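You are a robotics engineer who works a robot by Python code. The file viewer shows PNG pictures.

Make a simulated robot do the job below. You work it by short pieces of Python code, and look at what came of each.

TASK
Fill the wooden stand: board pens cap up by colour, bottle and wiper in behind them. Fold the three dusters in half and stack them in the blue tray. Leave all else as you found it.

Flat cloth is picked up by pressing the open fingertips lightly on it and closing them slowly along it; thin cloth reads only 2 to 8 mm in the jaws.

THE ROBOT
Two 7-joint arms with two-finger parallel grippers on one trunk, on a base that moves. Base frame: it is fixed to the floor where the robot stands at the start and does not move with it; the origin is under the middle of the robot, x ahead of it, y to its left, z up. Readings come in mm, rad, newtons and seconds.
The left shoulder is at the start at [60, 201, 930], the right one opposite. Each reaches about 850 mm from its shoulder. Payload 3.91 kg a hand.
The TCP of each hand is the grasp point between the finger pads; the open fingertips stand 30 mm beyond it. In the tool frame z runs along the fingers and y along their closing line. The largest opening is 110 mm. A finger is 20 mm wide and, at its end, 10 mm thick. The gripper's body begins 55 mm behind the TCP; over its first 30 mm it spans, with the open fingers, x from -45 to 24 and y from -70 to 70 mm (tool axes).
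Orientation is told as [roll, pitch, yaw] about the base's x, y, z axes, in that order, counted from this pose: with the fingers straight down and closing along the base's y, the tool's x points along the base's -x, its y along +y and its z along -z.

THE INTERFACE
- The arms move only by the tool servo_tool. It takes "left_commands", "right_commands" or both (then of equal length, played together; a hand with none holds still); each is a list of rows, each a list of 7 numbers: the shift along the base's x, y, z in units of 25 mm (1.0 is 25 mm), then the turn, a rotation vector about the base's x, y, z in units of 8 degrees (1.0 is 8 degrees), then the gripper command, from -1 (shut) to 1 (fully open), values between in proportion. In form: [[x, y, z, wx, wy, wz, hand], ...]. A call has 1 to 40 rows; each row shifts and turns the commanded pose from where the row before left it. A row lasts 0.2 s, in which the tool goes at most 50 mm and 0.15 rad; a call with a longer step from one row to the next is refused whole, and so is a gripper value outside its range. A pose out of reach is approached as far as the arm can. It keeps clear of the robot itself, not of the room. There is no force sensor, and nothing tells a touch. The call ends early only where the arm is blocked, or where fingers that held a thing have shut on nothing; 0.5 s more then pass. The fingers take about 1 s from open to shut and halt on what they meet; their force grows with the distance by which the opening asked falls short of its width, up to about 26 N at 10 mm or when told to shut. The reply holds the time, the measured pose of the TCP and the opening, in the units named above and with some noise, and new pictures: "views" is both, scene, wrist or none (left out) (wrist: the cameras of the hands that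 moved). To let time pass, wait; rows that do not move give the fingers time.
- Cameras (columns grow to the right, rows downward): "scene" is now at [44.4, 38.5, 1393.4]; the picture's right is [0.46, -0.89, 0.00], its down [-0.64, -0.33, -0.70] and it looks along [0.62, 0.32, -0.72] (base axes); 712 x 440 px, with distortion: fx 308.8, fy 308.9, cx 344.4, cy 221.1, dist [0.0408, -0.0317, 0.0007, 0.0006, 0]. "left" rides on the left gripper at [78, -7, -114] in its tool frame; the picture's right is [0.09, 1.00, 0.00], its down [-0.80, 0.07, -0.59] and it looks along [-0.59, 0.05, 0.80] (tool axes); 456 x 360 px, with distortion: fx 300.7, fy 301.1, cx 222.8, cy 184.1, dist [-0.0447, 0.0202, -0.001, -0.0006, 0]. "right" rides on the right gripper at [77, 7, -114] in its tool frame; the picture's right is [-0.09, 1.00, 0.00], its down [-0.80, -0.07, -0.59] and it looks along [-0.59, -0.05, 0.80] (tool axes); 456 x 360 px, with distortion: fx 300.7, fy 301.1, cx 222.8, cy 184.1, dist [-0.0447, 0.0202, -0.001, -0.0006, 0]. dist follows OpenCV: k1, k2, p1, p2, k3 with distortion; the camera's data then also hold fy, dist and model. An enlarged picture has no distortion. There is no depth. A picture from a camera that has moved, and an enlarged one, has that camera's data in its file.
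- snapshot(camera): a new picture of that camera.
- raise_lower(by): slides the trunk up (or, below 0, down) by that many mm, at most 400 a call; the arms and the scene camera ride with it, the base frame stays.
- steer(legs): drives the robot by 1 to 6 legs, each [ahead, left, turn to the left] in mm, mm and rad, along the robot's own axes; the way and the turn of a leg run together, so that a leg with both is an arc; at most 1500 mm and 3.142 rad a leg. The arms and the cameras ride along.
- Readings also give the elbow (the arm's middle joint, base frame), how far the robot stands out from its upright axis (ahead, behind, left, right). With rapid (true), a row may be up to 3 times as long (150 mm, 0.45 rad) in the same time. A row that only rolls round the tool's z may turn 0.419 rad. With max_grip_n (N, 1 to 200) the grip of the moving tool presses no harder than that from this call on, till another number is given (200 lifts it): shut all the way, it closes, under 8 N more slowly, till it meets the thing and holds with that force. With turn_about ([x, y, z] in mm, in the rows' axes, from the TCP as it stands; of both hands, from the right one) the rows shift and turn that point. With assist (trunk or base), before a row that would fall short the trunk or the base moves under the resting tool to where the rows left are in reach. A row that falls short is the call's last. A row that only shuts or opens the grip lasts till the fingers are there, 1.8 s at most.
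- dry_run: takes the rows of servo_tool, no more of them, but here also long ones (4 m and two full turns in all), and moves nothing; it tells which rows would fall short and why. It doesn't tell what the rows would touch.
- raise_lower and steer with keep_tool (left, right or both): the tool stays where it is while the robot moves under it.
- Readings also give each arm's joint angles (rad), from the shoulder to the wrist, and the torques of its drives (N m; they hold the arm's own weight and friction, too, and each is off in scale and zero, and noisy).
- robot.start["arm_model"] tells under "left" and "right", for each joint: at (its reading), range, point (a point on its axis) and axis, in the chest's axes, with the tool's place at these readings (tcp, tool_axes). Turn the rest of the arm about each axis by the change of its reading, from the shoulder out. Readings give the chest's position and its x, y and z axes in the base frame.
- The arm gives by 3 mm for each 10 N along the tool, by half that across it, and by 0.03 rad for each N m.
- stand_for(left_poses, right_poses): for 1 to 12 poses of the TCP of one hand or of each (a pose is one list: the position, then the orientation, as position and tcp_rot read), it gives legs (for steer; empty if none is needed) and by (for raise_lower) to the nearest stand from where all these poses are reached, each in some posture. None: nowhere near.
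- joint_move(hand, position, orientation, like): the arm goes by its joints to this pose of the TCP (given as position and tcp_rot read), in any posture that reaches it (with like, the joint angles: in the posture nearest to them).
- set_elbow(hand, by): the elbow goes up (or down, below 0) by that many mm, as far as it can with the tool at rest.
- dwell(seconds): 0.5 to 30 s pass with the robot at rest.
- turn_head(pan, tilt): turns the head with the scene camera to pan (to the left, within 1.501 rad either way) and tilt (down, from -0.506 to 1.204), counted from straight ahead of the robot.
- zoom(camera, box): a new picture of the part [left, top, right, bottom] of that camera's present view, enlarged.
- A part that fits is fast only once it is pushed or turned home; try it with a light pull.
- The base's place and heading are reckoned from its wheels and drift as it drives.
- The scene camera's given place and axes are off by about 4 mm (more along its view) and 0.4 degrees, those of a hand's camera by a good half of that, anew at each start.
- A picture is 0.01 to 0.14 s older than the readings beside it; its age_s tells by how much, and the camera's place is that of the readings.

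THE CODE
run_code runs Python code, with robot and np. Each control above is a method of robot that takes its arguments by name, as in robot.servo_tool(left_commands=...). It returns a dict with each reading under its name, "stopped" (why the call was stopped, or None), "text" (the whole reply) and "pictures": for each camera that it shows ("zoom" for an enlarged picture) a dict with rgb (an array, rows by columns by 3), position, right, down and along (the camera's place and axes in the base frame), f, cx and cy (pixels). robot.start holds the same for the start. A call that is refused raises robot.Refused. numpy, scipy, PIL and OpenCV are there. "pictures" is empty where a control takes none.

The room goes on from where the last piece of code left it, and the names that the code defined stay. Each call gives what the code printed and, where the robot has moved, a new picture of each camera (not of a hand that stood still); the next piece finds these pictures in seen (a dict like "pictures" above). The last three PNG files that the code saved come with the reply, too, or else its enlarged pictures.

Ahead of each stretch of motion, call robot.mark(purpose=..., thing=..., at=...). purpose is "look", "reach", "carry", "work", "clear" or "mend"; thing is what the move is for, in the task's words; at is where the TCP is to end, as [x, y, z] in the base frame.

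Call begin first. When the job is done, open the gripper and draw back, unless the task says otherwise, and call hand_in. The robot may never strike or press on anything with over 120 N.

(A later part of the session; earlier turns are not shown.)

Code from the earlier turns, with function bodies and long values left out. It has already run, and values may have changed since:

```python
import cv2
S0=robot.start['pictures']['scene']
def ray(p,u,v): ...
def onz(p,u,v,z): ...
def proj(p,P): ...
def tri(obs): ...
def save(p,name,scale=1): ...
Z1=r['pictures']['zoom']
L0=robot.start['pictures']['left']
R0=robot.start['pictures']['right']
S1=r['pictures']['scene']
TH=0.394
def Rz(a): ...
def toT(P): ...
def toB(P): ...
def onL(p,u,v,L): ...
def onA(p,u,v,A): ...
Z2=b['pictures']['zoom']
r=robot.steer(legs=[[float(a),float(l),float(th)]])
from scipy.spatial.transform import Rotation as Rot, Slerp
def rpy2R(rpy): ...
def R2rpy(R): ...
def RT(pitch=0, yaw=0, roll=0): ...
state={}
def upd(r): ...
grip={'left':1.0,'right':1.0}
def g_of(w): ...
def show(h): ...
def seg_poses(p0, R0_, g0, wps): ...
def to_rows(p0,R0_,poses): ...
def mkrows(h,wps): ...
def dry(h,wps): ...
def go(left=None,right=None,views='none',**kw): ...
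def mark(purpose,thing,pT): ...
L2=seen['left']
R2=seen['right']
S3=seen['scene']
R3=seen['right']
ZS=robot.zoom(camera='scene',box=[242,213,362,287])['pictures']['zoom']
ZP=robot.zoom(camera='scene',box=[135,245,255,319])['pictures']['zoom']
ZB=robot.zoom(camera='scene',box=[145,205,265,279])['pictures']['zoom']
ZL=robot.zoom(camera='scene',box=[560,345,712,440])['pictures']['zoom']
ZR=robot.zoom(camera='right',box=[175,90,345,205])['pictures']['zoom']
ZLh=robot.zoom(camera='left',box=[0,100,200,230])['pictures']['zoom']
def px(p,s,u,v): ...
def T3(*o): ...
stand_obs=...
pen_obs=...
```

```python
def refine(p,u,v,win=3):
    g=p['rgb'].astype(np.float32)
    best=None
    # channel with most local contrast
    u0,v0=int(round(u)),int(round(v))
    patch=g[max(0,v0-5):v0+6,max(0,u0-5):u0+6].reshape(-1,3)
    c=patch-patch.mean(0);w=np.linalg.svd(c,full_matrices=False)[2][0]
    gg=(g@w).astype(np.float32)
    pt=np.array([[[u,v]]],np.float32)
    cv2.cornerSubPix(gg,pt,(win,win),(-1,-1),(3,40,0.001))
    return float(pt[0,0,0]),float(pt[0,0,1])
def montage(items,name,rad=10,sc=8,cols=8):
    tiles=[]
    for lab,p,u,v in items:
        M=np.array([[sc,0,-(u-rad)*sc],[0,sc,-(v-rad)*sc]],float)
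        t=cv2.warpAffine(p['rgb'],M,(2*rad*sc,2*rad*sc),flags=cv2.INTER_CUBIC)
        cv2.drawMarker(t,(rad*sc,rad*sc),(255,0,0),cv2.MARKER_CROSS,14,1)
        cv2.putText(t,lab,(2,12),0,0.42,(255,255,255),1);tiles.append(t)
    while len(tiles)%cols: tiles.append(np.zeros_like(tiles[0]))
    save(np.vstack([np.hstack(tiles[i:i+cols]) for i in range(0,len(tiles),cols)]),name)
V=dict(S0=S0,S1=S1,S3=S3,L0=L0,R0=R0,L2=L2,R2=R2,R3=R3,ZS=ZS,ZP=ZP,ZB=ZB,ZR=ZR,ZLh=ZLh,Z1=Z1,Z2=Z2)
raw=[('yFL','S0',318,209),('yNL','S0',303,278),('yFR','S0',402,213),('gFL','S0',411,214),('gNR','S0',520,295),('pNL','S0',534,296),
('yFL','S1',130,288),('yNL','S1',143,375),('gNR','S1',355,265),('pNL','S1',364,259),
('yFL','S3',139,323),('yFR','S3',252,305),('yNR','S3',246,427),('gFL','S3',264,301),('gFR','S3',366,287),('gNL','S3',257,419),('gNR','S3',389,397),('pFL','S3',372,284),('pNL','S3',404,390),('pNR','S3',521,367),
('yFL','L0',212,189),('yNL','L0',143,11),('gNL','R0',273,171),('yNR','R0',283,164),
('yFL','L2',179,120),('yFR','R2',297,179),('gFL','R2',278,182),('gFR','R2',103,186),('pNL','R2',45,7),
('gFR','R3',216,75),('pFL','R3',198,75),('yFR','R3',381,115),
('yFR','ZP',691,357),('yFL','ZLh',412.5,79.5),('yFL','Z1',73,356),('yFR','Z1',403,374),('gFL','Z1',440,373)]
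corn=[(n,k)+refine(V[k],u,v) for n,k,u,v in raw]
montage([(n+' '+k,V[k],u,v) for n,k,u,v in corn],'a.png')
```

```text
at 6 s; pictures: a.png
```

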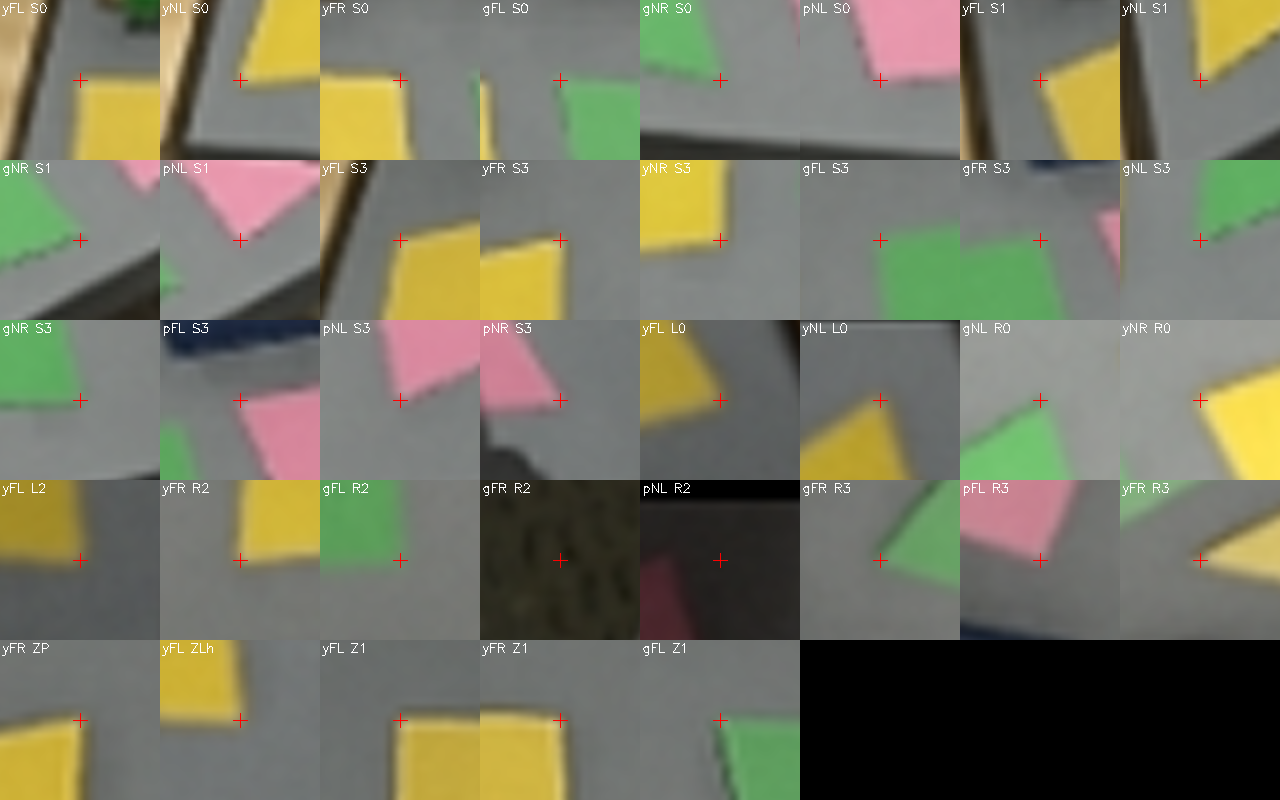

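```python
from scipy.optimize import least_squares
OBS=[o for o in corn if (o[0],o[1]) not in [('gFR','R2'),('pNL','R2')]]
nameof={id(v):k for k,v in V.items()}
for k,o in stand_obs.items():
    for p,u,v in o: OBS.append(('st_'+k,nameof[id(p)],u,v))
for k,o in pen_obs.items():
    if k=='ycornerL': continue
    for p,u,v in o: OBS.append((k,nameof[id(p)],u,v))
OBS+= [('st_tfl',)+('ZS',)+px(ZS,2,103,679)[1:],('st_tfl','Z1',410,269),('st_tbl','Z1',407.5,175.5),('st_black','Z1',444.5,243),('st_red','Z1',497,245),('st_bottle','Z1',478,202),
 ('g_end','Z1',104,319),('p_end','Z1',153,322),('r_end','Z1',298,329),('b_end','Z1',347,332),
 ('g_end','Z2',203,391),('p_end','Z2',271,362),('r_end','Z2',464,285),('b_end','Z2',524,261)]
# view -> (camera, pose group, base stand)
VI=dict(S0=('scene','S0',1),Z1=('scene','S0',1),S1=('scene','S1',1),Z2=('scene','S1',1),L0=('left','L0',1),R0=('right','R0',1),
 S3=('scene','S3',2),ZS=('scene','S3',2),ZP=('scene','S3',2),ZB=('scene','S3',2),L2=('left','L2',2),ZLh=('left','L2',2),R2=('right','R2',2),R3=('right','R3',2),ZR=('right','R3',2))
def corr(p,m,extra=None,drift=None):
    q=dict(p);Rm=np.array([p['right'],p['down'],p['along']],float).T
    U,_,Wt=np.linalg.svd(Rm);Rm=U@Wt
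    m=np.array(m)+(extra if extra is not None else 0)
    pos=np.array(p['position'],float)+Rm@m[:3];Rm=Rm@Rot.from_rotvec(np.radians(m[3:])).as_matrix()
    if drift is not None:
        D=Rz(np.radians(drift[2]));pos=D@pos+[drift[0],drift[1],0];Rm=D@Rm
    q['position']=pos;q['right'],q['down'],q['along']=Rm.T;return q
PLANES={'dust':(lambda n:n[0] in'ygp' and n[1] in 'FN',1.5),'sttop':(lambda n:n.startswith('st_') and n!='st_bfr',0.3),'pen':(lambda n:n.endswith('_end'),0.3),'rib':(lambda n:n.startswith('rib'),0.4)}
CAL={}
def BA(verbose=True):
    names=sorted({o[0] for o in OBS});groups=sorted({VI[o[1]][1] for o in OBS});cams=['scene','left','right']
    X0=[]
    for n in names:
        oo=[(V[k],u,v) for m,k,u,v in OBS if m==n]
        X0.append(tri(oo)[0] if len({VI[k][0] for m,k,u,v in OBS if m==n})>1 else onz(*oo[0],760))
    pl=list(PLANES)
    x0=np.concatenate([np.zeros(18+3+6*len(groups)),[755.]*len(pl),np.ravel(X0)])
    def unpack(x):
        m={c:x[6*i:6*i+6] for i,c in enumerate(cams)};d=x[18:21];g={k:x[21+6*i:27+6*i] for i,k in enumerate(groups)}
        o=21+6*len(groups);z=dict(zip(pl,x[o:o+len(pl)]));X=dict(zip(names,x[o+len(pl):].reshape(-1,3)));return m,d,g,z,X
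    def f(x,det=False):
        m,d,g,z,X=unpack(x);res=[];cv={k:corr(V[k],m[VI[k][0]],g[VI[k][1]],d if VI[k][2]==1 else None) for k in {o[1] for o in OBS}}
        dd=[]
        for n,k,u,v in OBS:
            s=1.0 if k[0]=='Z' else 0.6
            e=(proj(cv[k],X[n])-[u,v]);res+=list(e/s);dd.append((n,k,e))
        if det: return dd,cv
        res+=list(m['scene']/[3,3,5,.4,.4,.4])
        for c in('left','right'): res+=list(m[c]/[1.8,1.8,3,.25,.25,.25])
        res+=list(d/[15,15,1])
        for k in groups: res+=list(g[k]/([.5,.5,.5,.1,.1,.1]))
        for k,(fn,s) in PLANES.items():
            res+=[(X[n][2]-z[k])/s for n in names if fn(n)]+[(z[k]-755)/1000]
        if 'st_bfr' in X: res.append((X['st_bfr'][2]-z['dust'])/2)
        return np.array(res)
    s=least_squares(f,x0,loss='soft_l1',x_scale='jac')
    m,d,g,z,X=unpack(s.x);dd,cv=f(s.x,True)
    CAL.update(m=m,d=d,g=g,z=z,X={n:toT(X[n]) for n in names},cv=cv)
    if verbose:
        np.set_printoptions(precision=2)
        print('cost',s.cost,len(s.fun)-len(s.x));print(m,d,z)
        print('big',[(n,k,e) for n,k,e in dd if np.linalg.norm(e)>1.8])
        C=np.linalg.inv(s.jac.T@s.jac);sd=np.sqrt(np.diag(C));sm,sdd,sg,sz,sX=unpack(sd)
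        np.set_printoptions(precision=1)
        for n in names: print(n,CAL['X'][n],sX[n])
BA()
```

```text
cost 25.221610527751466 121
{'scene': array([-0.76, -0.48,  0.38,  0.36, -0.58,  0.26]), 'left': array([ 0.23, -0.03,  0.47,  0.09,  0.07,  0.  ]), 'right': array([ 0.16,  0.2 , -2.41,  0.01,  0.01,  0.1 ])} [-2.74 -4.91  0.89] {'dust': np.float64(752.6879014154803), 'sttop': np.float64(799.858654158033), 'pen': np.float64(766.4215357819361), 'rib': np.float64(760.005263475454)}
big [('st_s_fr', 'ZS', array([ 0.66, -2.21])), ('st_s_fr', 'ZR', array([ 3.85, -5.09])), ('st_tfl', 'Z1', array([ 3.91, -0.99]))]
b_end [747.4 -36.9 766.4] [1.7 1.7 2.2]
gFL [ 725.2 -106.5  752.4] [2.  1.7 2.4]
gFR [ 718.6 -354.1  751.6] [2.1 2.4 2.4]
gNL [474.4 -96.8 752.2] [1.7 1.7 2.6]
gNR [ 468.1 -343.4  752.6] [1.9 1.8 2.5]
g_end [745.8 147.2 766.4] [1.8 2.  2.2]
pFL [ 724.1 -373.2  753. ] [2.2 2.3 2.3]
pNL [ 472.  -372.1  753.2] [2.  1.9 2.6]
pNR [ 474.5 -620.1  752.7] [2.6 2.9 2.6]
p_end [746.3 110.3 766.4] [1.8 1.9 2.2]
r_end [747.1  -0.1 766.4] [1.7 1.8 2.2]
rack_fl [760.5 168.7 760. ] [2.  2.2 2.5]
rib1 [760.9 128.9 759.9] [1.9 2.  2.4]
rib1far [860.8 130.  760.1] [2.2 2.3 2.4]
rib2 [761.3  92.1 759.9] [1.8 1.9 2.3]
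rib2far [861.3  93.1 760.1] [2.1 2.2 2.4]
st_bfr [ 788.3 -333.   753.3] [1.9 2.  2.1]
st_black [ 819.5 -108.8  799.8] [1.6 1.8 1.9]
st_blue [ 820.  -188.5  799.9] [1.6 1.8 1.9]
st_bottle [ 875.2 -138.4  799.8] [1.8 1.9 2. ]
st_green [ 820.2 -228.4  799.9] [1.7 1.9 1.9]
st_orange [ 820.4 -268.2  799.9] [1.7 1.9 1.9]
st_purple [ 820.6 -308.2  799.9] [1.8 1.9 1.9]
st_red [ 819.7 -148.7  799.9] [1.6 1.8 1.9]
st_s_bl [ 897.6 -211.5  799.8] [1.9 2.  2. ]
st_s_br [ 898.2 -314.2  799.9] [2.2 2.1 2. ]
st_s_fl [ 853.8 -211.6  799.9] [1.8 1.9 2. ]
st_s_fr [ 855.7 -315.3  799.9] [2.9 2.1 2. ]
st_tbl [906.8 -83.5 799.9] [1.9 2.  2. ]
st_tbr [ 908.1 -332.5  799.9] [2.2 2.2 2. ]
st_tfl [786.9 -84.5 799.8] [1.6 1.8 2. ]
st_tfr [ 789.3 -332.8  799.9] [1.7 1.9 1.9]
yFL [718.6 168.8 752.9] [1.8 2.  2.3]
yFR [720.9 -79.5 752.2] [1.5 1.6 2. ]
yNL [468.3 169.7 753.4] [2.  2.  2.4]
yNR [470.5 -77.8 753. ] [1.7 1.7 2.6]
at 6 s; pictures: none, as the robot has not moved
```

```python
OBS=[o for o in OBS if not (o[0]=='st_s_fr' and o[1]=='ZR') and not(o[0]=='st_tfl' and o[1]=='Z1')]
BA(False)
def C(p,cam,grp=None): return corr(p,CAL['m'][cam],CAL['g'].get(grp))
cZP=C(ZP,'scene','S3');cZS=C(ZS,'scene','S3');cZB=C(ZB,'scene','S3');cS3=C(S3,'scene','S3');cZLh=C(ZLh,'left','L2')
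def Q(p,s,u,v,z): return toT(onz(*px(p,s,u,v),z))
print(CAL['z'])
zp=CAL['z']['pen'];zs=CAL['z']['sttop'];zt=751.5
print('blue barrel edges',Q(cZP,2,1124,400,zp),Q(cZP,2,1215,400,zp))
print('blue cap edges',Q(cZP,2,1143,200,zp),Q(cZP,2,1232,200,zp))
print('green L barrel',Q(cZLh,3,1080,600,zp),Q(cZLh,3,1165,600,zp),'cap',Q(cZLh,3,1087,800,zp),Q(cZLh,3,1168,800,zp))
print('green top line: plug end',Q(cZLh,3,1119,455,zp+9),'cap start',Q(cZLh,3,1125,742,zp+9),'tip',Q(cZLh,3,1127,883,zp+7))
print('blue top line',Q(cZP,2,1160,521,zp+9),Q(cZP,2,1183,242,zp+9),Q(cZP,2,1194,95,zp+7))
print('hole',Q(cZS,2,552,490,zs),Q(cZS,2,650,484,zs),Q(cZS,2,602,451,zs),Q(cZS,2,598,524,zs))
print('bhole',Q(cZS,2,273,345,zs),Q(cZS,2,449,328,zs),Q(cZS,2,368,275,zs),Q(cZS,2,354,399,zs))
print('slot floor back corner',[toT(0*np.zeros(3))+onA(*px(cZS,2,u,v),897.8) for u,v in[(686,261),(1120,199)]])
print('table back',Q(cZB,2,160,517,zt),Q(cZB,2,1260,365,zt))
print('wiper bottom front',Q(cZB,2,738,604,zt),Q(cZB,2,1170,544,zt),Q(cZB,2,1182,425,zt))
Aw=Q(cZB,2,738,604,zt)[0]
print('wiper top front',onA(*px(cZB,2,700,517),Aw),onA(*px(cZB,2,1140,452),Aw))
for z in(785,790,795): print(z,[Q(cZB,2,u,v,z) for u,v in[(698,517),(1142,452),(1150,336),(715,393)]])
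print('bottle bottom',Q(cZB,2,500,659,zt),Q(cZB,2,560,645,zt),Q(cZB,2,609,590,zt),Q(cZB,2,455,642,zt))
cZ1=corr(Z1,CAL['m']['scene'],CAL['g']['S0'],CAL['d']);cZ2=corr(Z2,CAL['m']['scene'],CAL['g']['S1'],CAL['d'])
print('bottle top',T3(px(cZB,2,307,177),(cZ1,195,71),(cZ2,176,51)))
print('towel rail',T3((cS3,226,106),(corr(S0,CAL['m']['scene'],CAL['g']['S0'],CAL['d']),435,42)), 'towel corners',T3((cS3,213,167),(corr(S0,CAL['m']['scene'],CAL['g']['S0'],CAL['d']),404,94)),T3((cS3,88,178),(corr(S0,CAL['m']['scene'],CAL['g']['S0'],CAL['d']),317,91)))
print('green box',T3((cS3,128,239),(corr(S0,CAL['m']['scene'],CAL['g']['S0'],CAL['d']),313,149)),Q(cS3,1,128,305,zt),Q(cS3,1,141,259,zt))
```

```text
{'dust': np.float64(752.3538856846454), 'sttop': np.float64(799.8692137932569), 'pen': np.float64(765.9615288543795), 'rib': np.float64(759.5351662466131)}
blue barrel edges [799.1 -26.9 766. ] [795.5 -45.7 766. ]
blue cap edges [854.5 -26.4 766. ] [850.7 -45.8 766. ]
green L barrel [800.4 138.6 766. ] [798.5 156.9 766. ] cap [856.9 138.8 766. ] [854.9 157.6 766. ]
green top line: plug end [757.8 149.  775. ] cap start [831.4 149.3 775. ] tip [875.5 149.  773. ]
blue top line [759.4 -39.5 775. ] [832.5 -38.7 775. ] [877.4 -37.4 773. ]
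hole [ 821.1 -178.1  799.9] [ 818.8 -199.   799.9] [ 830.4 -189.4  799.9] [ 809.6 -187.3  799.9]
bhole [ 876.4 -118.8  799.9] [ 874.2 -157.8  799.9] [ 894.7 -140.1  799.9] [ 856.3 -136.5  799.9]
slot floor back corner [array([ 897.8, -211.5,  787.5]), array([ 897.8, -314.4,  788.5])]
table back [956.9 184.1 751.5] [958.6 -70.4 751.5]
wiper bottom front [902.5  45.4 751.5] [902.4 -51.7 751.5] [941.4 -52.5 751.5]
wiper top front [902.5  44.8 781.1] [902.5 -52.1 782.7]
785 [array([898.6,  43.5, 785. ]), array([900. , -53.2, 785. ]), array([938.1, -52.9, 785. ]), array([938.2,  45.3, 785. ])]
790 [array([893.5,  41.3, 790. ]), array([895. , -54.6, 790. ]), array([932.7, -54.3, 790. ]), array([932.9,  43. , 790. ])]
795 [array([888.4,  39.1, 795. ]), array([889.9, -56.1, 795. ]), array([927.3, -55.7, 795. ]), array([927.5,  40.8, 795. ])]
bottle bottom [895.6  96.6 751.5] [897.4  83.8 751.5] [912.7  75.5 751.5] [902.9 107.7 751.5]
bottle top (array([913.6,  93.3, 882.7]), [0.5, 0.8, 1.2])
towel rail (array([ 887.3, -112.7, 1160.8]), [0.3, 0.3]) towel corners (array([ 876.1,  -55.5, 1040.9]), [0.1, 0.1]) (array([ 868.2,  175.5, 1047.4]), [2.2, 2.2])
green box (array([915.3, 212. , 836.4]), [0.9, 0.9]) [777.5 209.1 751.5] [924.7 220.7 751.5]
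at 6 s; pictures: none, as the robot has not moved
```

```python
ZH=robot.zoom(camera='scene',box=[375,250,555,362])['pictures']['zoom']
ZT=robot.zoom(camera='scene',box=[40,85,240,209])['pictures']['zoom']
def overlay(p,h,segs,s=2,st=None):
    st=st or state[h]
    im=cv2.resize(p['rgb'],None,fx=s,fy=s,interpolation=cv2.INTER_CUBIC)
    for pts,col in segs:
        uv=np.array([(proj(p,st['p']+st['R']@np.array(q,float))+.5)*s-.5 for q in pts])
        cv2.polylines(im,[np.round(uv*8).astype(np.int32)],False,col,1,cv2.LINE_AA,3)
    return im
def box(x0,x1,y0,y1,z0,z1,col):
    o=[]
    for z in(z0,z1): o.append(([(x0,y0,z),(x1,y0,z),(x1,y1,z),(x0,y1,z),(x0,y0,z)],col))
    for x in(x0,x1):
        for y in(y0,y1): o.append(([(x,y,z0),(x,y,z1)],col))
    return o
def circ(z,r,col): return [([(r*np.cos(t),r*np.sin(t),z) for t in np.linspace(0,2*np.pi,40)],col)]
def sph(c,r,col): return [([(c[0]+r*np.cos(t),c[1],c[2]+r*np.sin(t)) for t in np.linspace(0,2*np.pi,40)],col)]
segs=box(-45,24,-70,70,-85,-55,(255,255,0))+box(-10,10,55,65,0,30,(0,255,0))+box(-10,10,-65,-55,0,30,(0,255,0))+circ(-135,45,(0,255,255))+sph((0,0,-205),45,(255,0,0))+box(77-15,77+15,-8,22,-129,-99,(255,0,255))
save(overlay(C(ZH,'scene','S3'),'right',segs),'a.png')
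st0=dict(p=np.array(robot.start['right_position']),R=rpy2R(robot.start['right_tcp_rot']))
im=overlay(C(S0,'scene','S0'),'right',segs,4,st0)
save(im[500:1400,1400:2300],'b.png')
save(ZT,'c.png',2)
```

```text
at 6 s; pictures: a.png, b.png, c.png
```

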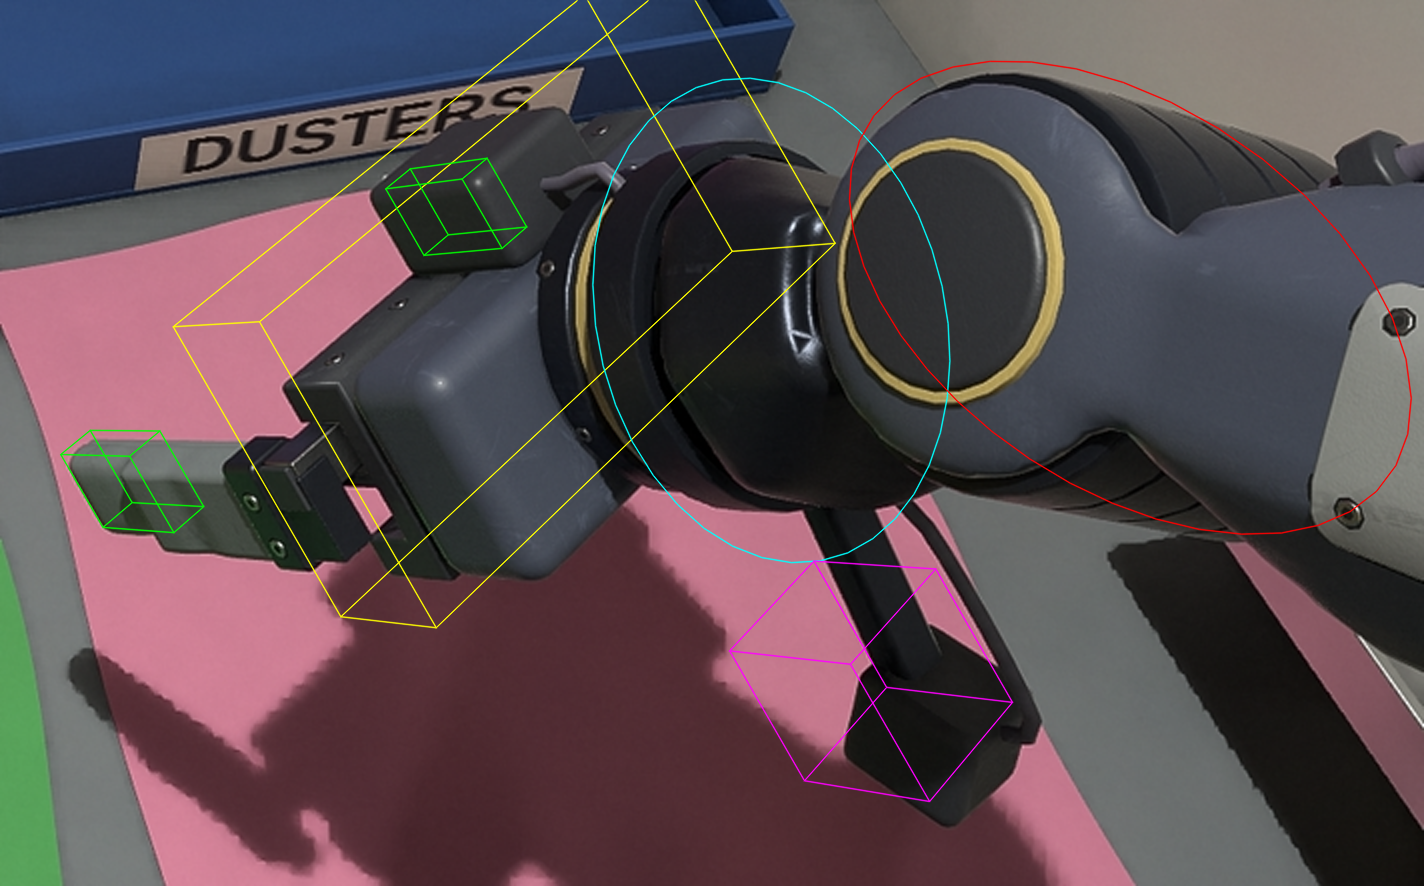

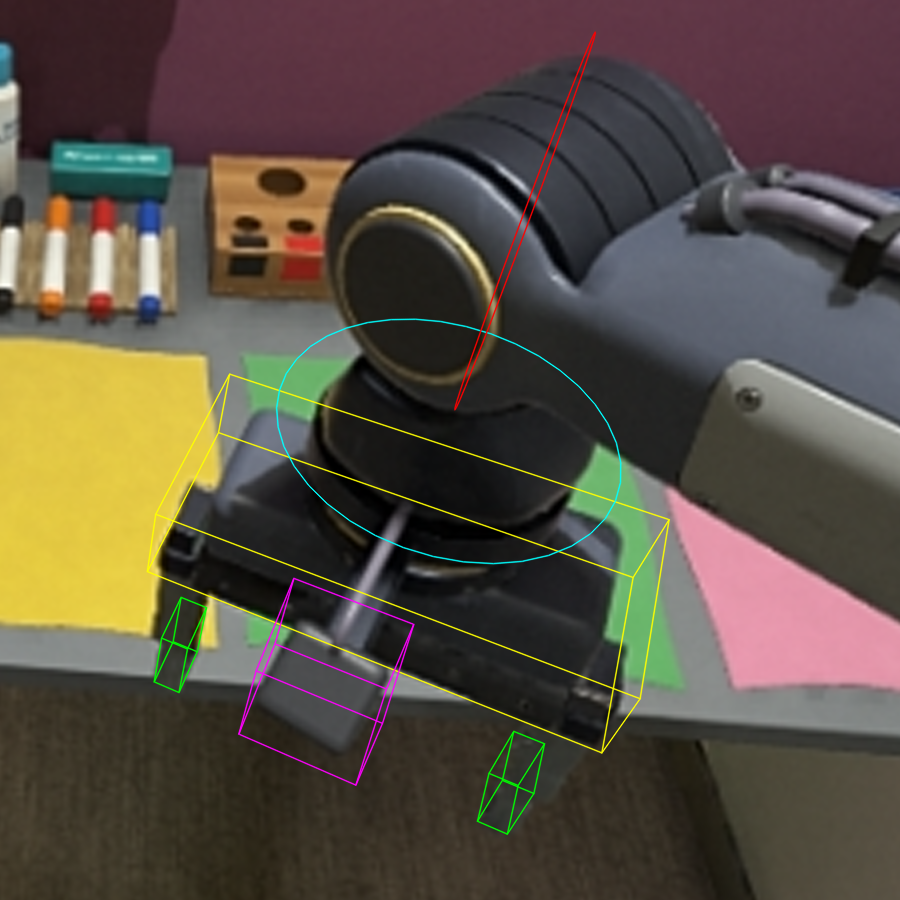

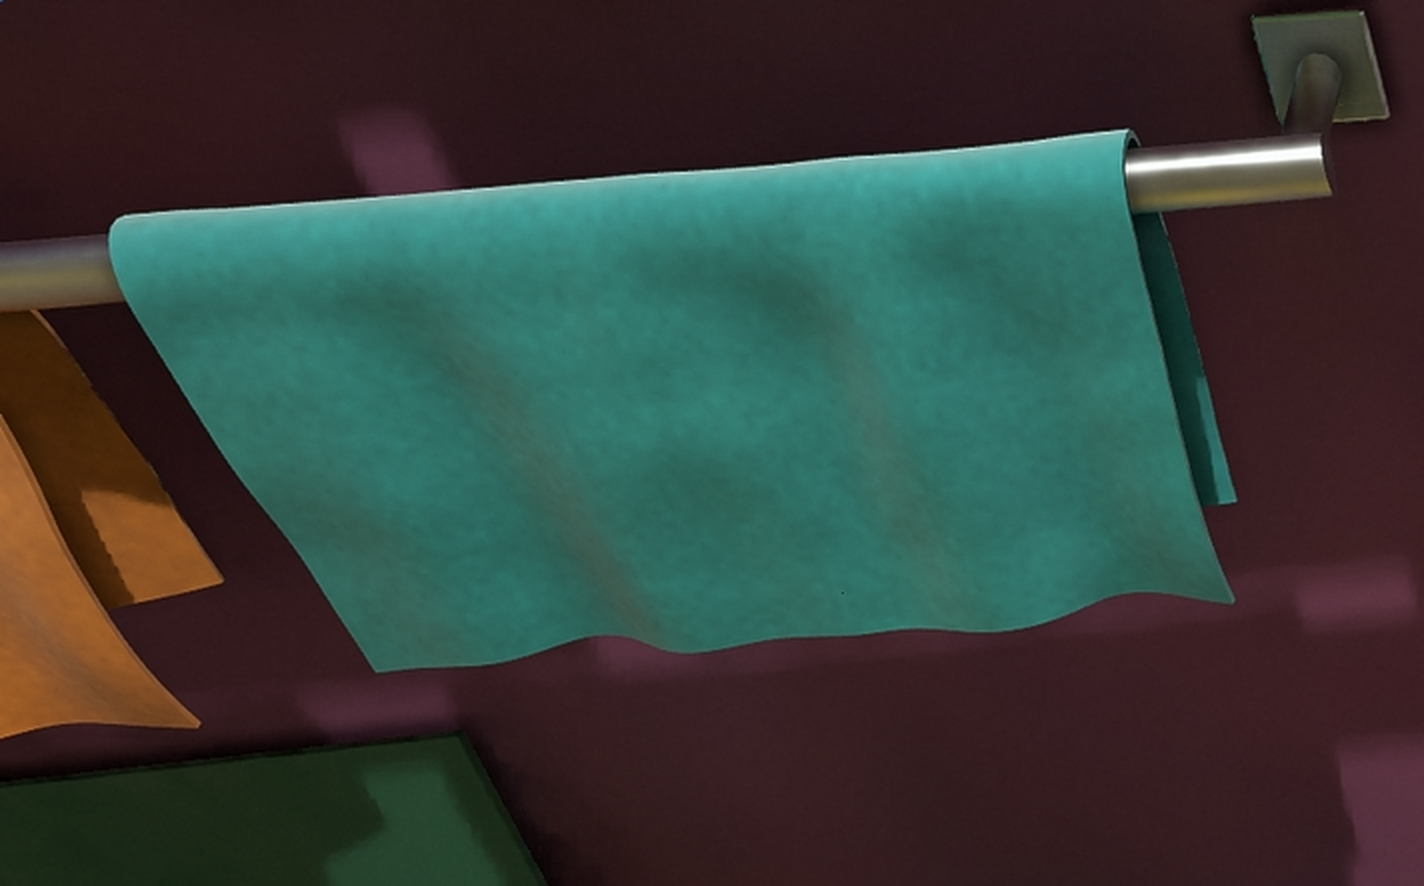

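```python
def boxpts(x0,x1,y0,y1,z0,z1,st=6):
    g=[np.linspace(a,b,max(2,int(np.ceil((b-a)/st))+1)) for a,b in((x0,x1),(y0,y1),(z0,z1))]
    P=np.array(np.meshgrid(*g)).reshape(3,-1).T
    m=(np.isclose(P,[x0,y0,z0])|np.isclose(P,[x1,y1,z1])).any(1);return P[m]
def cylpts(r,z0,z1,st=8): return np.array([(r*np.cos(t),r*np.sin(t),z) for t in np.linspace(0,2*np.pi,24,endpoint=False) for z in np.linspace(z0,z1,int((z1-z0)/st)+2)])
def handparts(w,h='left'):
    sy=-7 if h=='left' else 7
    wr=cylpts(36,-50,50)[:,[0,2,1]]+[0,0,-205]
    return dict(tips=np.vstack([boxpts(-10,10,w/2,w/2+10,0,30,5),boxpts(-10,10,-w/2-10,-w/2,0,30,5)]),
      fingers=np.vstack([boxpts(-12,16,w/2,w/2+16,-60,0),boxpts(-12,16,-w/2-16,-w/2,-60,0)]),
      body=np.vstack([boxpts(-24,24,-68,68,-112,-60),boxpts(-45,-24,-25,25,-108,-72),cylpts(38,-190,-112)]),
      cam=boxpts(66,100,sy-15,sy+15,-140,-108),wrist=wr)
def sdbox(lo,hi):
    lo=np.array(lo,float);hi=np.array(hi,float)
    def f(P):
        q=np.maximum(lo-P,P-hi);return np.linalg.norm(np.maximum(q,0),axis=1)+np.minimum(q.max(1),0)
    return f
def sdcyl(a,l,r,z0,z1):
    def f(P):
        q=np.c_[np.hypot(P[:,0]-a,P[:,1]-l)-r,np.maximum(z0-P[:,2],P[:,2]-z1)];return np.linalg.norm(np.maximum(q,0),axis=1)+np.minimum(q.max(1),0)
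    return f
OB=dict(table=sdbox([450,-735,700],[960,900,753]),wall=sdbox([960,-900,0],[1100,900,2000]),rwall=sdbox([-900,-900,0],[1000,-731,2000]),ledge=sdbox([-500,-731,815],[560,-655,850]),
 towel=sdbox([866,-58,1040],[905,500,1175]),rail=sdbox([875,-115,1148],[960,500,1175]),bottle=sdcyl(913.6,93.3,18,750,855),bcap=sdcyl(913.6,93.3,12.5,850,883),wiper=sdbox([902,-53,750],[942,46,783]),
 stand=sdbox([787,-334,750],[908,-83,800]),gbox=sdbox([775,205,750],[960,700,840]),rack=sdbox([760,-60,750],[862,171,759.5]),tray=sdbox([745,-700,750],[950,-350,800]))
def check(h,wps,held=None,start=None,lim=25,skip=()):
    s=start or dict(p=state[h]['p'],R=state[h]['R'],g=grip[h],w=state[h]['w'])
    poses=[(s['p'],s['R'],s['g'])]+seg_poses(s['p'],s['R'],s['g'],wps);best={}
    for i in range(1,len(poses)):
        (p0,Ra,g0),(p1,Rb,g1)=poses[i-1],poses[i];rv=Rot.from_matrix(Rb@Ra.T).as_rotvec()
        for t in(.33,.67,1):
            p=p0+(p1-p0)*t;R=Rot.from_rotvec(rv*t).as_matrix()@Ra
            parts=handparts(s['w'] if held is not None else (g1+1)*55,h)
            if held is not None: parts['held']=held
            for pn,P in parts.items():
                W=(Rz(-TH)@(p+P@R.T).T).T
                for on,f in OB.items():
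                    if on in skip: continue
                    d=f(W).min()
                    if d<best.get((pn,on),(lim,))[0]: best[(pn,on)]=(round(float(d),1),i)
    print(len(poses)-1,'rows;',{a+'/'+b:v for (a,b),v in best.items()})
    return dict(p=poses[-1][0],R=poses[-1][1],g=poses[-1][2],w=(poses[-1][2]+1)*55)
TILT=12.;DG=73.;ZPEN=766.;ZIN=24.0
PEN={'green':147.2,'purple':110.3,'black':73.5,'orange':36.7,'red':-0.1,'blue':-36.9}
def tcp_for(pointT,R,tool_off): return np.array(pointT,float)-Rz(-TH)@R@np.array(tool_off,float)
pre=[dict(p=[765,110.3,835],R=RT(0,0.5),g=g_of(27))]
e=check('left',pre)
Rp=RT(-TILT,0.5);pg=tcp_for([746.3+DG,110.9,ZPEN],Rp,[0,0,ZIN]);print(pg)
e=check('left',[dict(p=pg+[-14,0,14],R=Rp,v=25),dict(p=pg,v=10)],start=e)
dry('left',pre+[dict(p=pg,R=Rp)]);
```

```text
7 rows; {}
[824.3 110.9 789.5]
5 rows; {'wrist/towel': (3.9, 3), 'tips/rack': (-1.4, 5), 'tips/table': (5.1, 5), 'body/bottle': (11.0, 5), 'body/bcap': (10.6, 5)}
every row is in reach
at 6 s; pictures: scene
```

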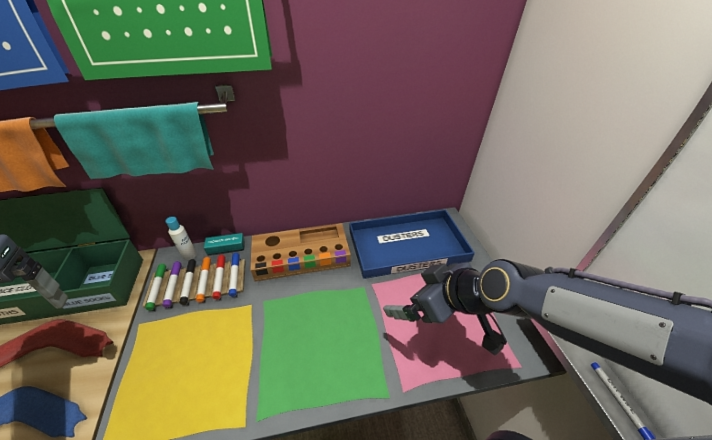

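```python
mark('reach','purple board pen',pg)
rr=go(left=[dict(p=[760,110.3,825],R=RT(0,0.5),g=g_of(27))])
```

```text
left T [759.  110.2 824.7] roll,pitch,yaw [-0.1 -0.1  0.7] w 27.3 elbowT [ 480.4  111.  1174. ] q [0.15, 0.65, -0.01, 1.38, -0.38, 1.1, 0.01]
at 8 s; pictures: scene, left
```

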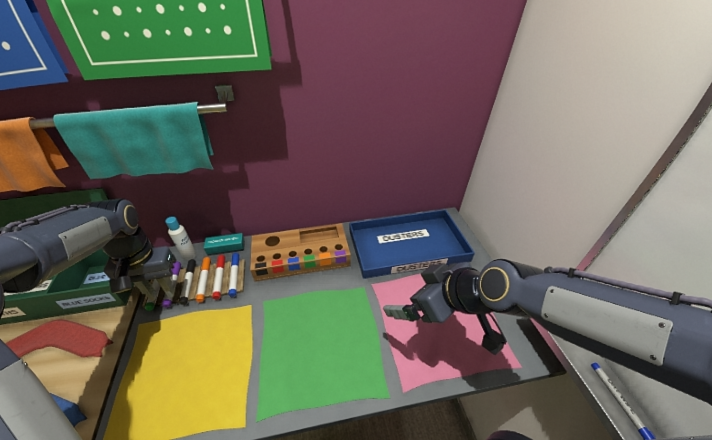

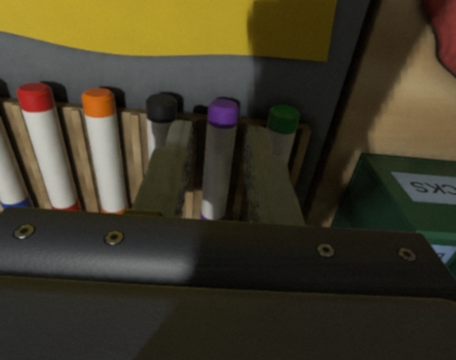

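```python
L4=seen['left']
Z4a=robot.zoom(camera='left',box=[0,40,190,190])['pictures']['zoom']
Z4b=robot.zoom(camera='left',box=[160,30,350,180])['pictures']['zoom']
def ovT(p,segs,s=3,gain=1.0):
    im=cv2.resize(p['rgb'],None,fx=s,fy=s,interpolation=cv2.INTER_CUBIC)
    if gain!=1: im=(255*(im/255.)**(1/gain)).astype(np.uint8)
    for pts,col in segs:
        uv=np.array([(proj(p,toB(q))+.5)*s-.5 for q in pts])
        if len(uv)==1: cv2.drawMarker(im,tuple(int(round(x)) for x in uv[0]),col,cv2.MARKER_CROSS,14,1)
        else: cv2.polylines(im,[np.round(uv*8).astype(np.int32)],False,col,1,cv2.LINE_AA,3)
    return im
segs=[([X],(255,255,0)) for n,X in CAL['X'].items() if not n.startswith('st_') and X[1]>-90 and X[0]>700]
save(ovT(C(Z4a,'left'),segs,3,1.6),'a.png');save(ovT(C(Z4b,'left'),segs,3,1.8),'b.png')
```

```text
at 8 s; pictures: a.png, b.png
```

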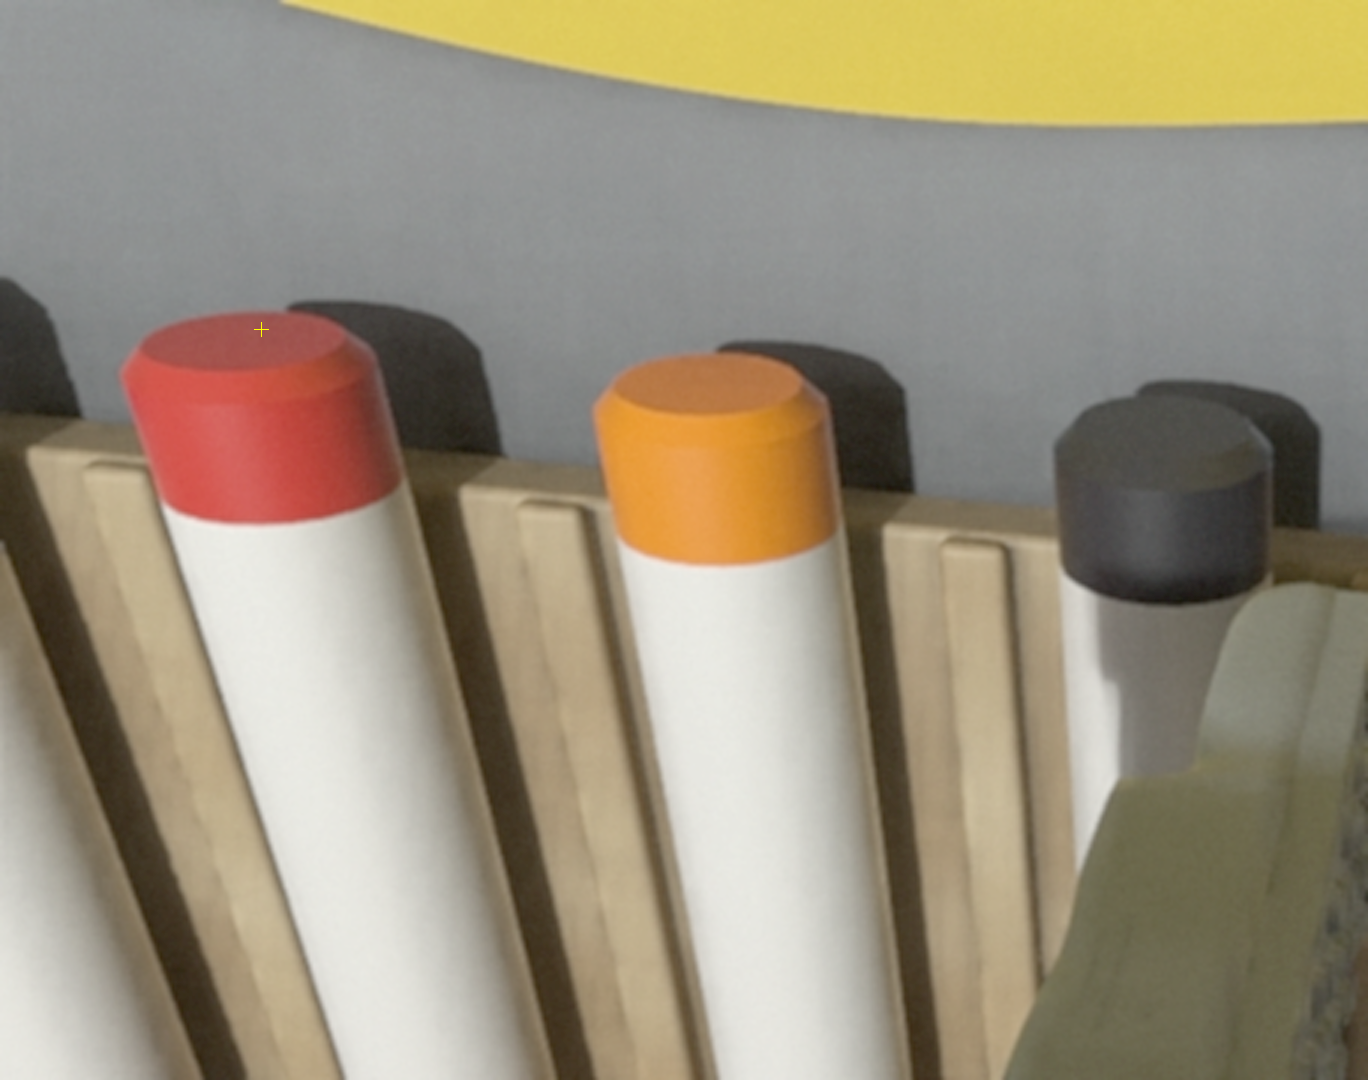

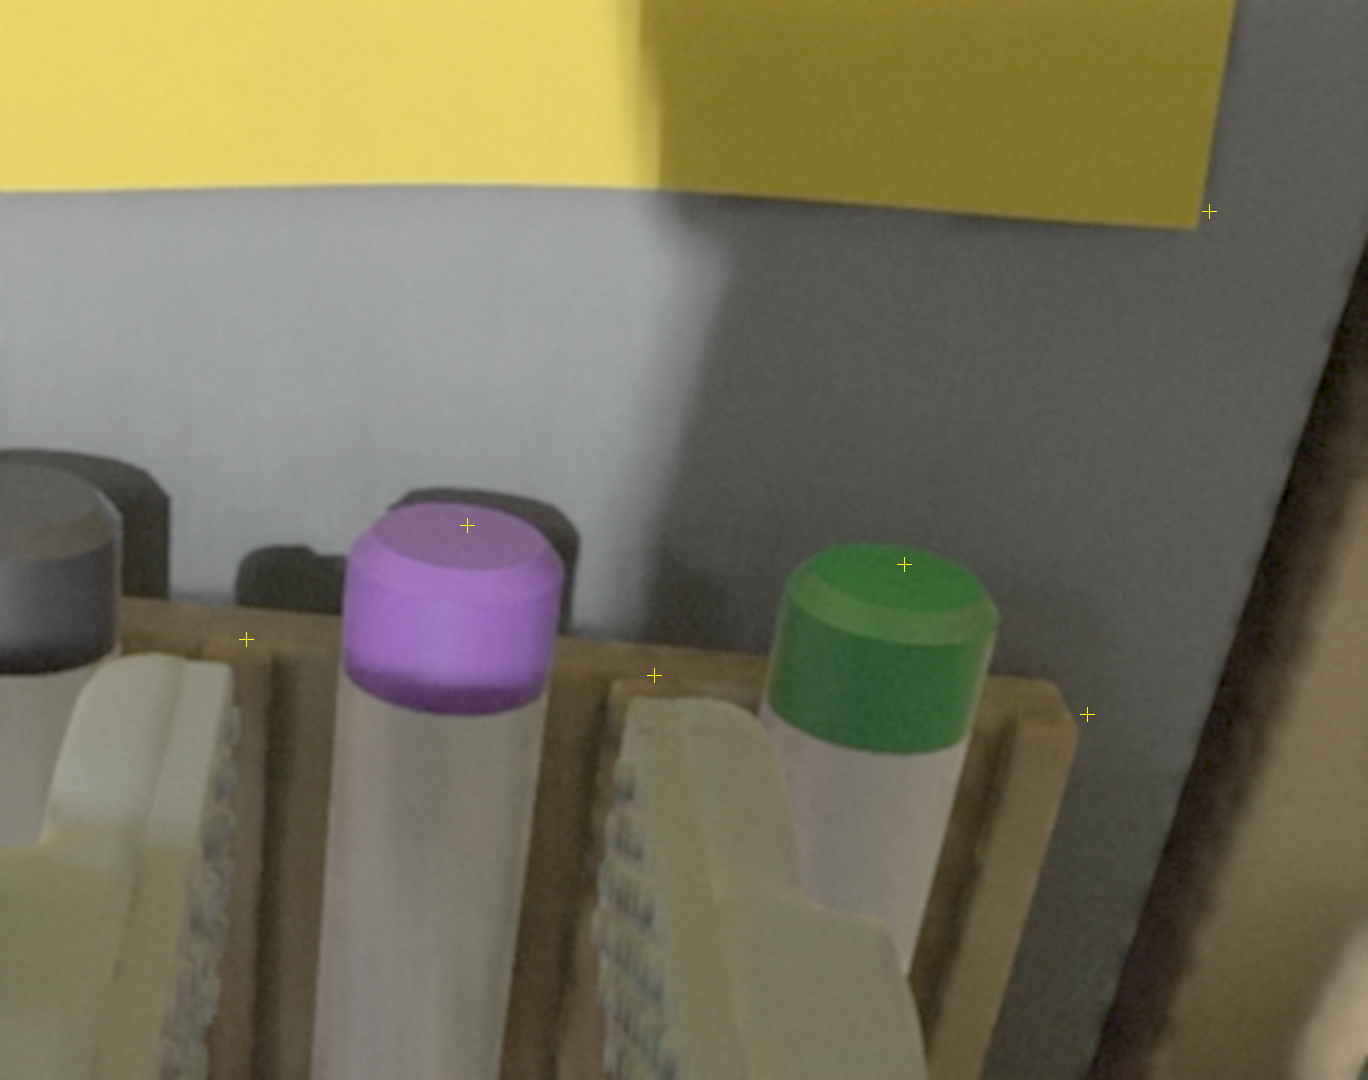

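```python
V.update(Z4a=Z4a,Z4b=Z4b);VI.update(Z4a=('left','L4',2),Z4b=('left','L4',2))
def add(n,k,s,u,v): OBS.append((n,k,(u+.5)/s-.5,(v+.5)/s-.5))
add('r_end','Z4a',3,241,342);add('o_end','Z4a',3,707,384);add('o_end','ZP',2,769,659);add('k_end','ZP',2,575,691);add('k_end','Z4a',3,1163,425)
add('p_end','Z4b',3,457,538);add('g_end','Z4b',3,893,577);add('yFL','Z4b',3,1197,229)
add('rib3','Z4a',3,975,546);add('rib3','ZP',2,696,630);add('rib4','Z4a',3,551,508);add('rib4','ZP',2,887,600);add('rib5','Z4a',3,120,469);add('rib5','ZP',2,1074,570);add('rib5','ZLh',3,301,362)
# tool-fixed points: (view, pixel, side, opening, cam)
TOOL=[('Z4b',(232+.5)/3-.5,(665+.5)/3-.5,-1,27.3),('Z4b',(630+.5)/3-.5,(698+.5)/3-.5,1,27.3),('ZLh',(765+.5)/3-.5,(208+.5)/3-.5,-1,110.1),('ZR',(1232+.5)/3-.5,(292+.5)/3-.5,1,110.1)]
rL2=r; POSE={'L4':(state['left']['p'].copy(),state['left']['R'].copy()),'L2':(np.array(r['left_position']),rpy2R(r['left_tcp_rot'])),'R3':(state['right']['p'].copy(),state['right']['R'].copy())}
for k,u,v,sd,w in TOOL:
    p,R=POSE[VI[k][1]]
    o,d=ray(C(V[k],VI[k][0]),u,v);o=R.T@(o-p);d=R.T@d
    print(k,'cam',o,'at z=30',o+d*(30-o[2])/d[2],'expected y',sd*w/2)
BA()
```

```text
Z4b cam [  77.8   -6.8 -113.1] at z=30 [ 11.2 -16.6  30. ] expected y -13.65
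Z4b cam [  77.8   -6.8 -113.1] at z=30 [11.2 12.4 30. ] expected y 13.65
ZLh cam [  78.2   -7.5 -113.5] at z=30 [ 11.1 -58.7  30. ] expected y -55.05
ZR cam [  79.5    7.5 -117.2] at z=30 [10.1 57.5 30. ] expected y 55.05
cost 14.981356658322131 137
{'scene': array([-0.77, -0.65,  0.5 ,  0.39, -0.56,  0.28]), 'left': array([ 0.49, -0.52,  0.91, -0.02,  0.04,  0.01]), 'right': array([-0.  ,  0.62, -3.07, -0.02, -0.03,  0.05])} [-2.66 -4.31  0.85] {'dust': np.float64(752.6683233095564), 'sttop': np.float64(800.4042501509946), 'pen': np.float64(766.613568699945), 'rib': np.float64(759.6074810872034)}
big []
b_end [748.2 -37.2 766.6] [1.5 1.5 1.9]
gFL [ 726.  -106.9  752.4] [2.  1.6 2.3]
gFR [ 719.3 -354.5  751.7] [2.  2.2 2.3]
gNL [475.1 -97.1 752.2] [1.7 1.6 2.5]
gNR [ 468.7 -343.7  752.5] [1.9 1.8 2.4]
g_end [746.7 146.9 766.6] [1.6 1.7 1.9]
k_end [747.3  73.2 766.6] [1.6 1.6 1.9]
o_end [747.5  36.3 766.7] [1.5 1.5 1.9]
pFL [ 724.9 -373.6  753. ] [2.1 2.2 2.2]
pNL [ 472.5 -372.4  753.1] [2.  1.8 2.4]
pNR [ 474.9 -620.5  752.7] [2.6 2.8 2.5]
p_end [747.2 110.  766.6] [1.6 1.6 1.9]
r_end [747.9  -0.6 766.7] [1.5 1.5 1.9]
rack_fl [761.6 168.5 759.9] [1.8 1.8 2.2]
rib1 [762.1 128.8 759.5] [1.7 1.7 2. ]
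rib1far [862.2 129.8 759.7] [1.9 1.9 2. ]
rib2 [762.4  91.9 759.6] [1.6 1.7 2. ]
rib2far [862.7  92.9 759.7] [1.9 1.8 2. ]
rib3 [762.8  55.1 759.6] [1.6 1.6 2. ]
rib4 [763.   18.1 759.5] [1.6 1.5 2. ]
rib5 [763.3 -18.7 759.6] [1.6 1.5 2. ]
st_bfr [ 788.9 -333.4  753.6] [1.8 1.8 2. ]
st_black [ 819.9 -109.3  800.4] [1.5 1.6 1.8]
st_blue [ 820.4 -189.   800.4] [1.5 1.7 1.8]
st_bottle [ 875.6 -138.9  800.4] [1.6 1.7 1.8]
st_green [ 820.6 -228.9  800.4] [1.5 1.7 1.8]
st_orange [ 820.8 -268.7  800.4] [1.6 1.7 1.8]
st_purple [ 821.  -308.7  800.4] [1.7 1.8 1.8]
st_red [ 820.1 -149.2  800.4] [1.5 1.6 1.8]
st_s_bl [ 898.  -212.   800.4] [1.8 1.8 1.8]
st_s_br [ 898.7 -314.8  800.4] [2.  1.9 1.8]
st_s_fl [ 854.2 -212.1  800.4] [1.6 1.8 1.8]
st_s_fr [ 854.8 -315.3  800.4] [1.8 1.8 1.8]
st_tbl [907.3 -84.  800.4] [1.7 1.8 1.8]
st_tbr [ 908.6 -333.   800.5] [2.  2.  1.8]
st_tfl [787.4 -85.2 800.4] [1.4 1.6 1.8]
st_tfr [ 789.7 -333.2  800.4] [1.6 1.8 1.8]
yFL [720.  168.6 752.5] [1.6 1.7 2. ]
yFR [721.6 -79.8 752.4] [1.4 1.5 1.9]
yNL [469.4 169.8 753.2] [1.8 2.  2.2]
yNR [471.2 -78.1 753. ] [1.6 1.6 2.5]
at 8 s; pictures: none, as the robot has not moved
```

```python
ZRa=robot.zoom(camera='right',box=[20,115,200,260])['pictures']['zoom']
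ZRb=robot.zoom(camera='right',box=[270,100,450,245])['pictures']['zoom']
Z4c=robot.zoom(camera='left',box=[0,140,190,290])['pictures']['zoom']
Z4d=robot.zoom(camera='left',box=[260,140,450,290])['pictures']['zoom']
ZH4=robot.zoom(camera='scene',box=[95,240,215,314])['pictures']['zoom']
def gam(p,g,s): 
    im=cv2.resize(p['rgb'],None,fx=s,fy=s,interpolation=cv2.INTER_CUBIC);return (255*(im/255.)**(1/g)).astype(np.uint8)
save(np.hstack([gam(ZRa,1.6,1.5),gam(ZRb,1.6,1.5)]),'a.png');save(np.hstack([gam(Z4c,1.6,1.5),gam(Z4d,1.6,1.5)]),'b.png')
w=27.3
segs=box(-10,10,w/2,w/2+10,0,30,(0,255,0))+box(-10,10,-w/2-10,-w/2,0,30,(0,255,0))
zz=dict(C(ZH4,'scene','S3'));zz['rgb']=gam(ZH4,1.5,1)
save(overlay(zz,'left',segs),'c.png')
```

```text
at 8 s; pictures: a.png, b.png, c.png
```

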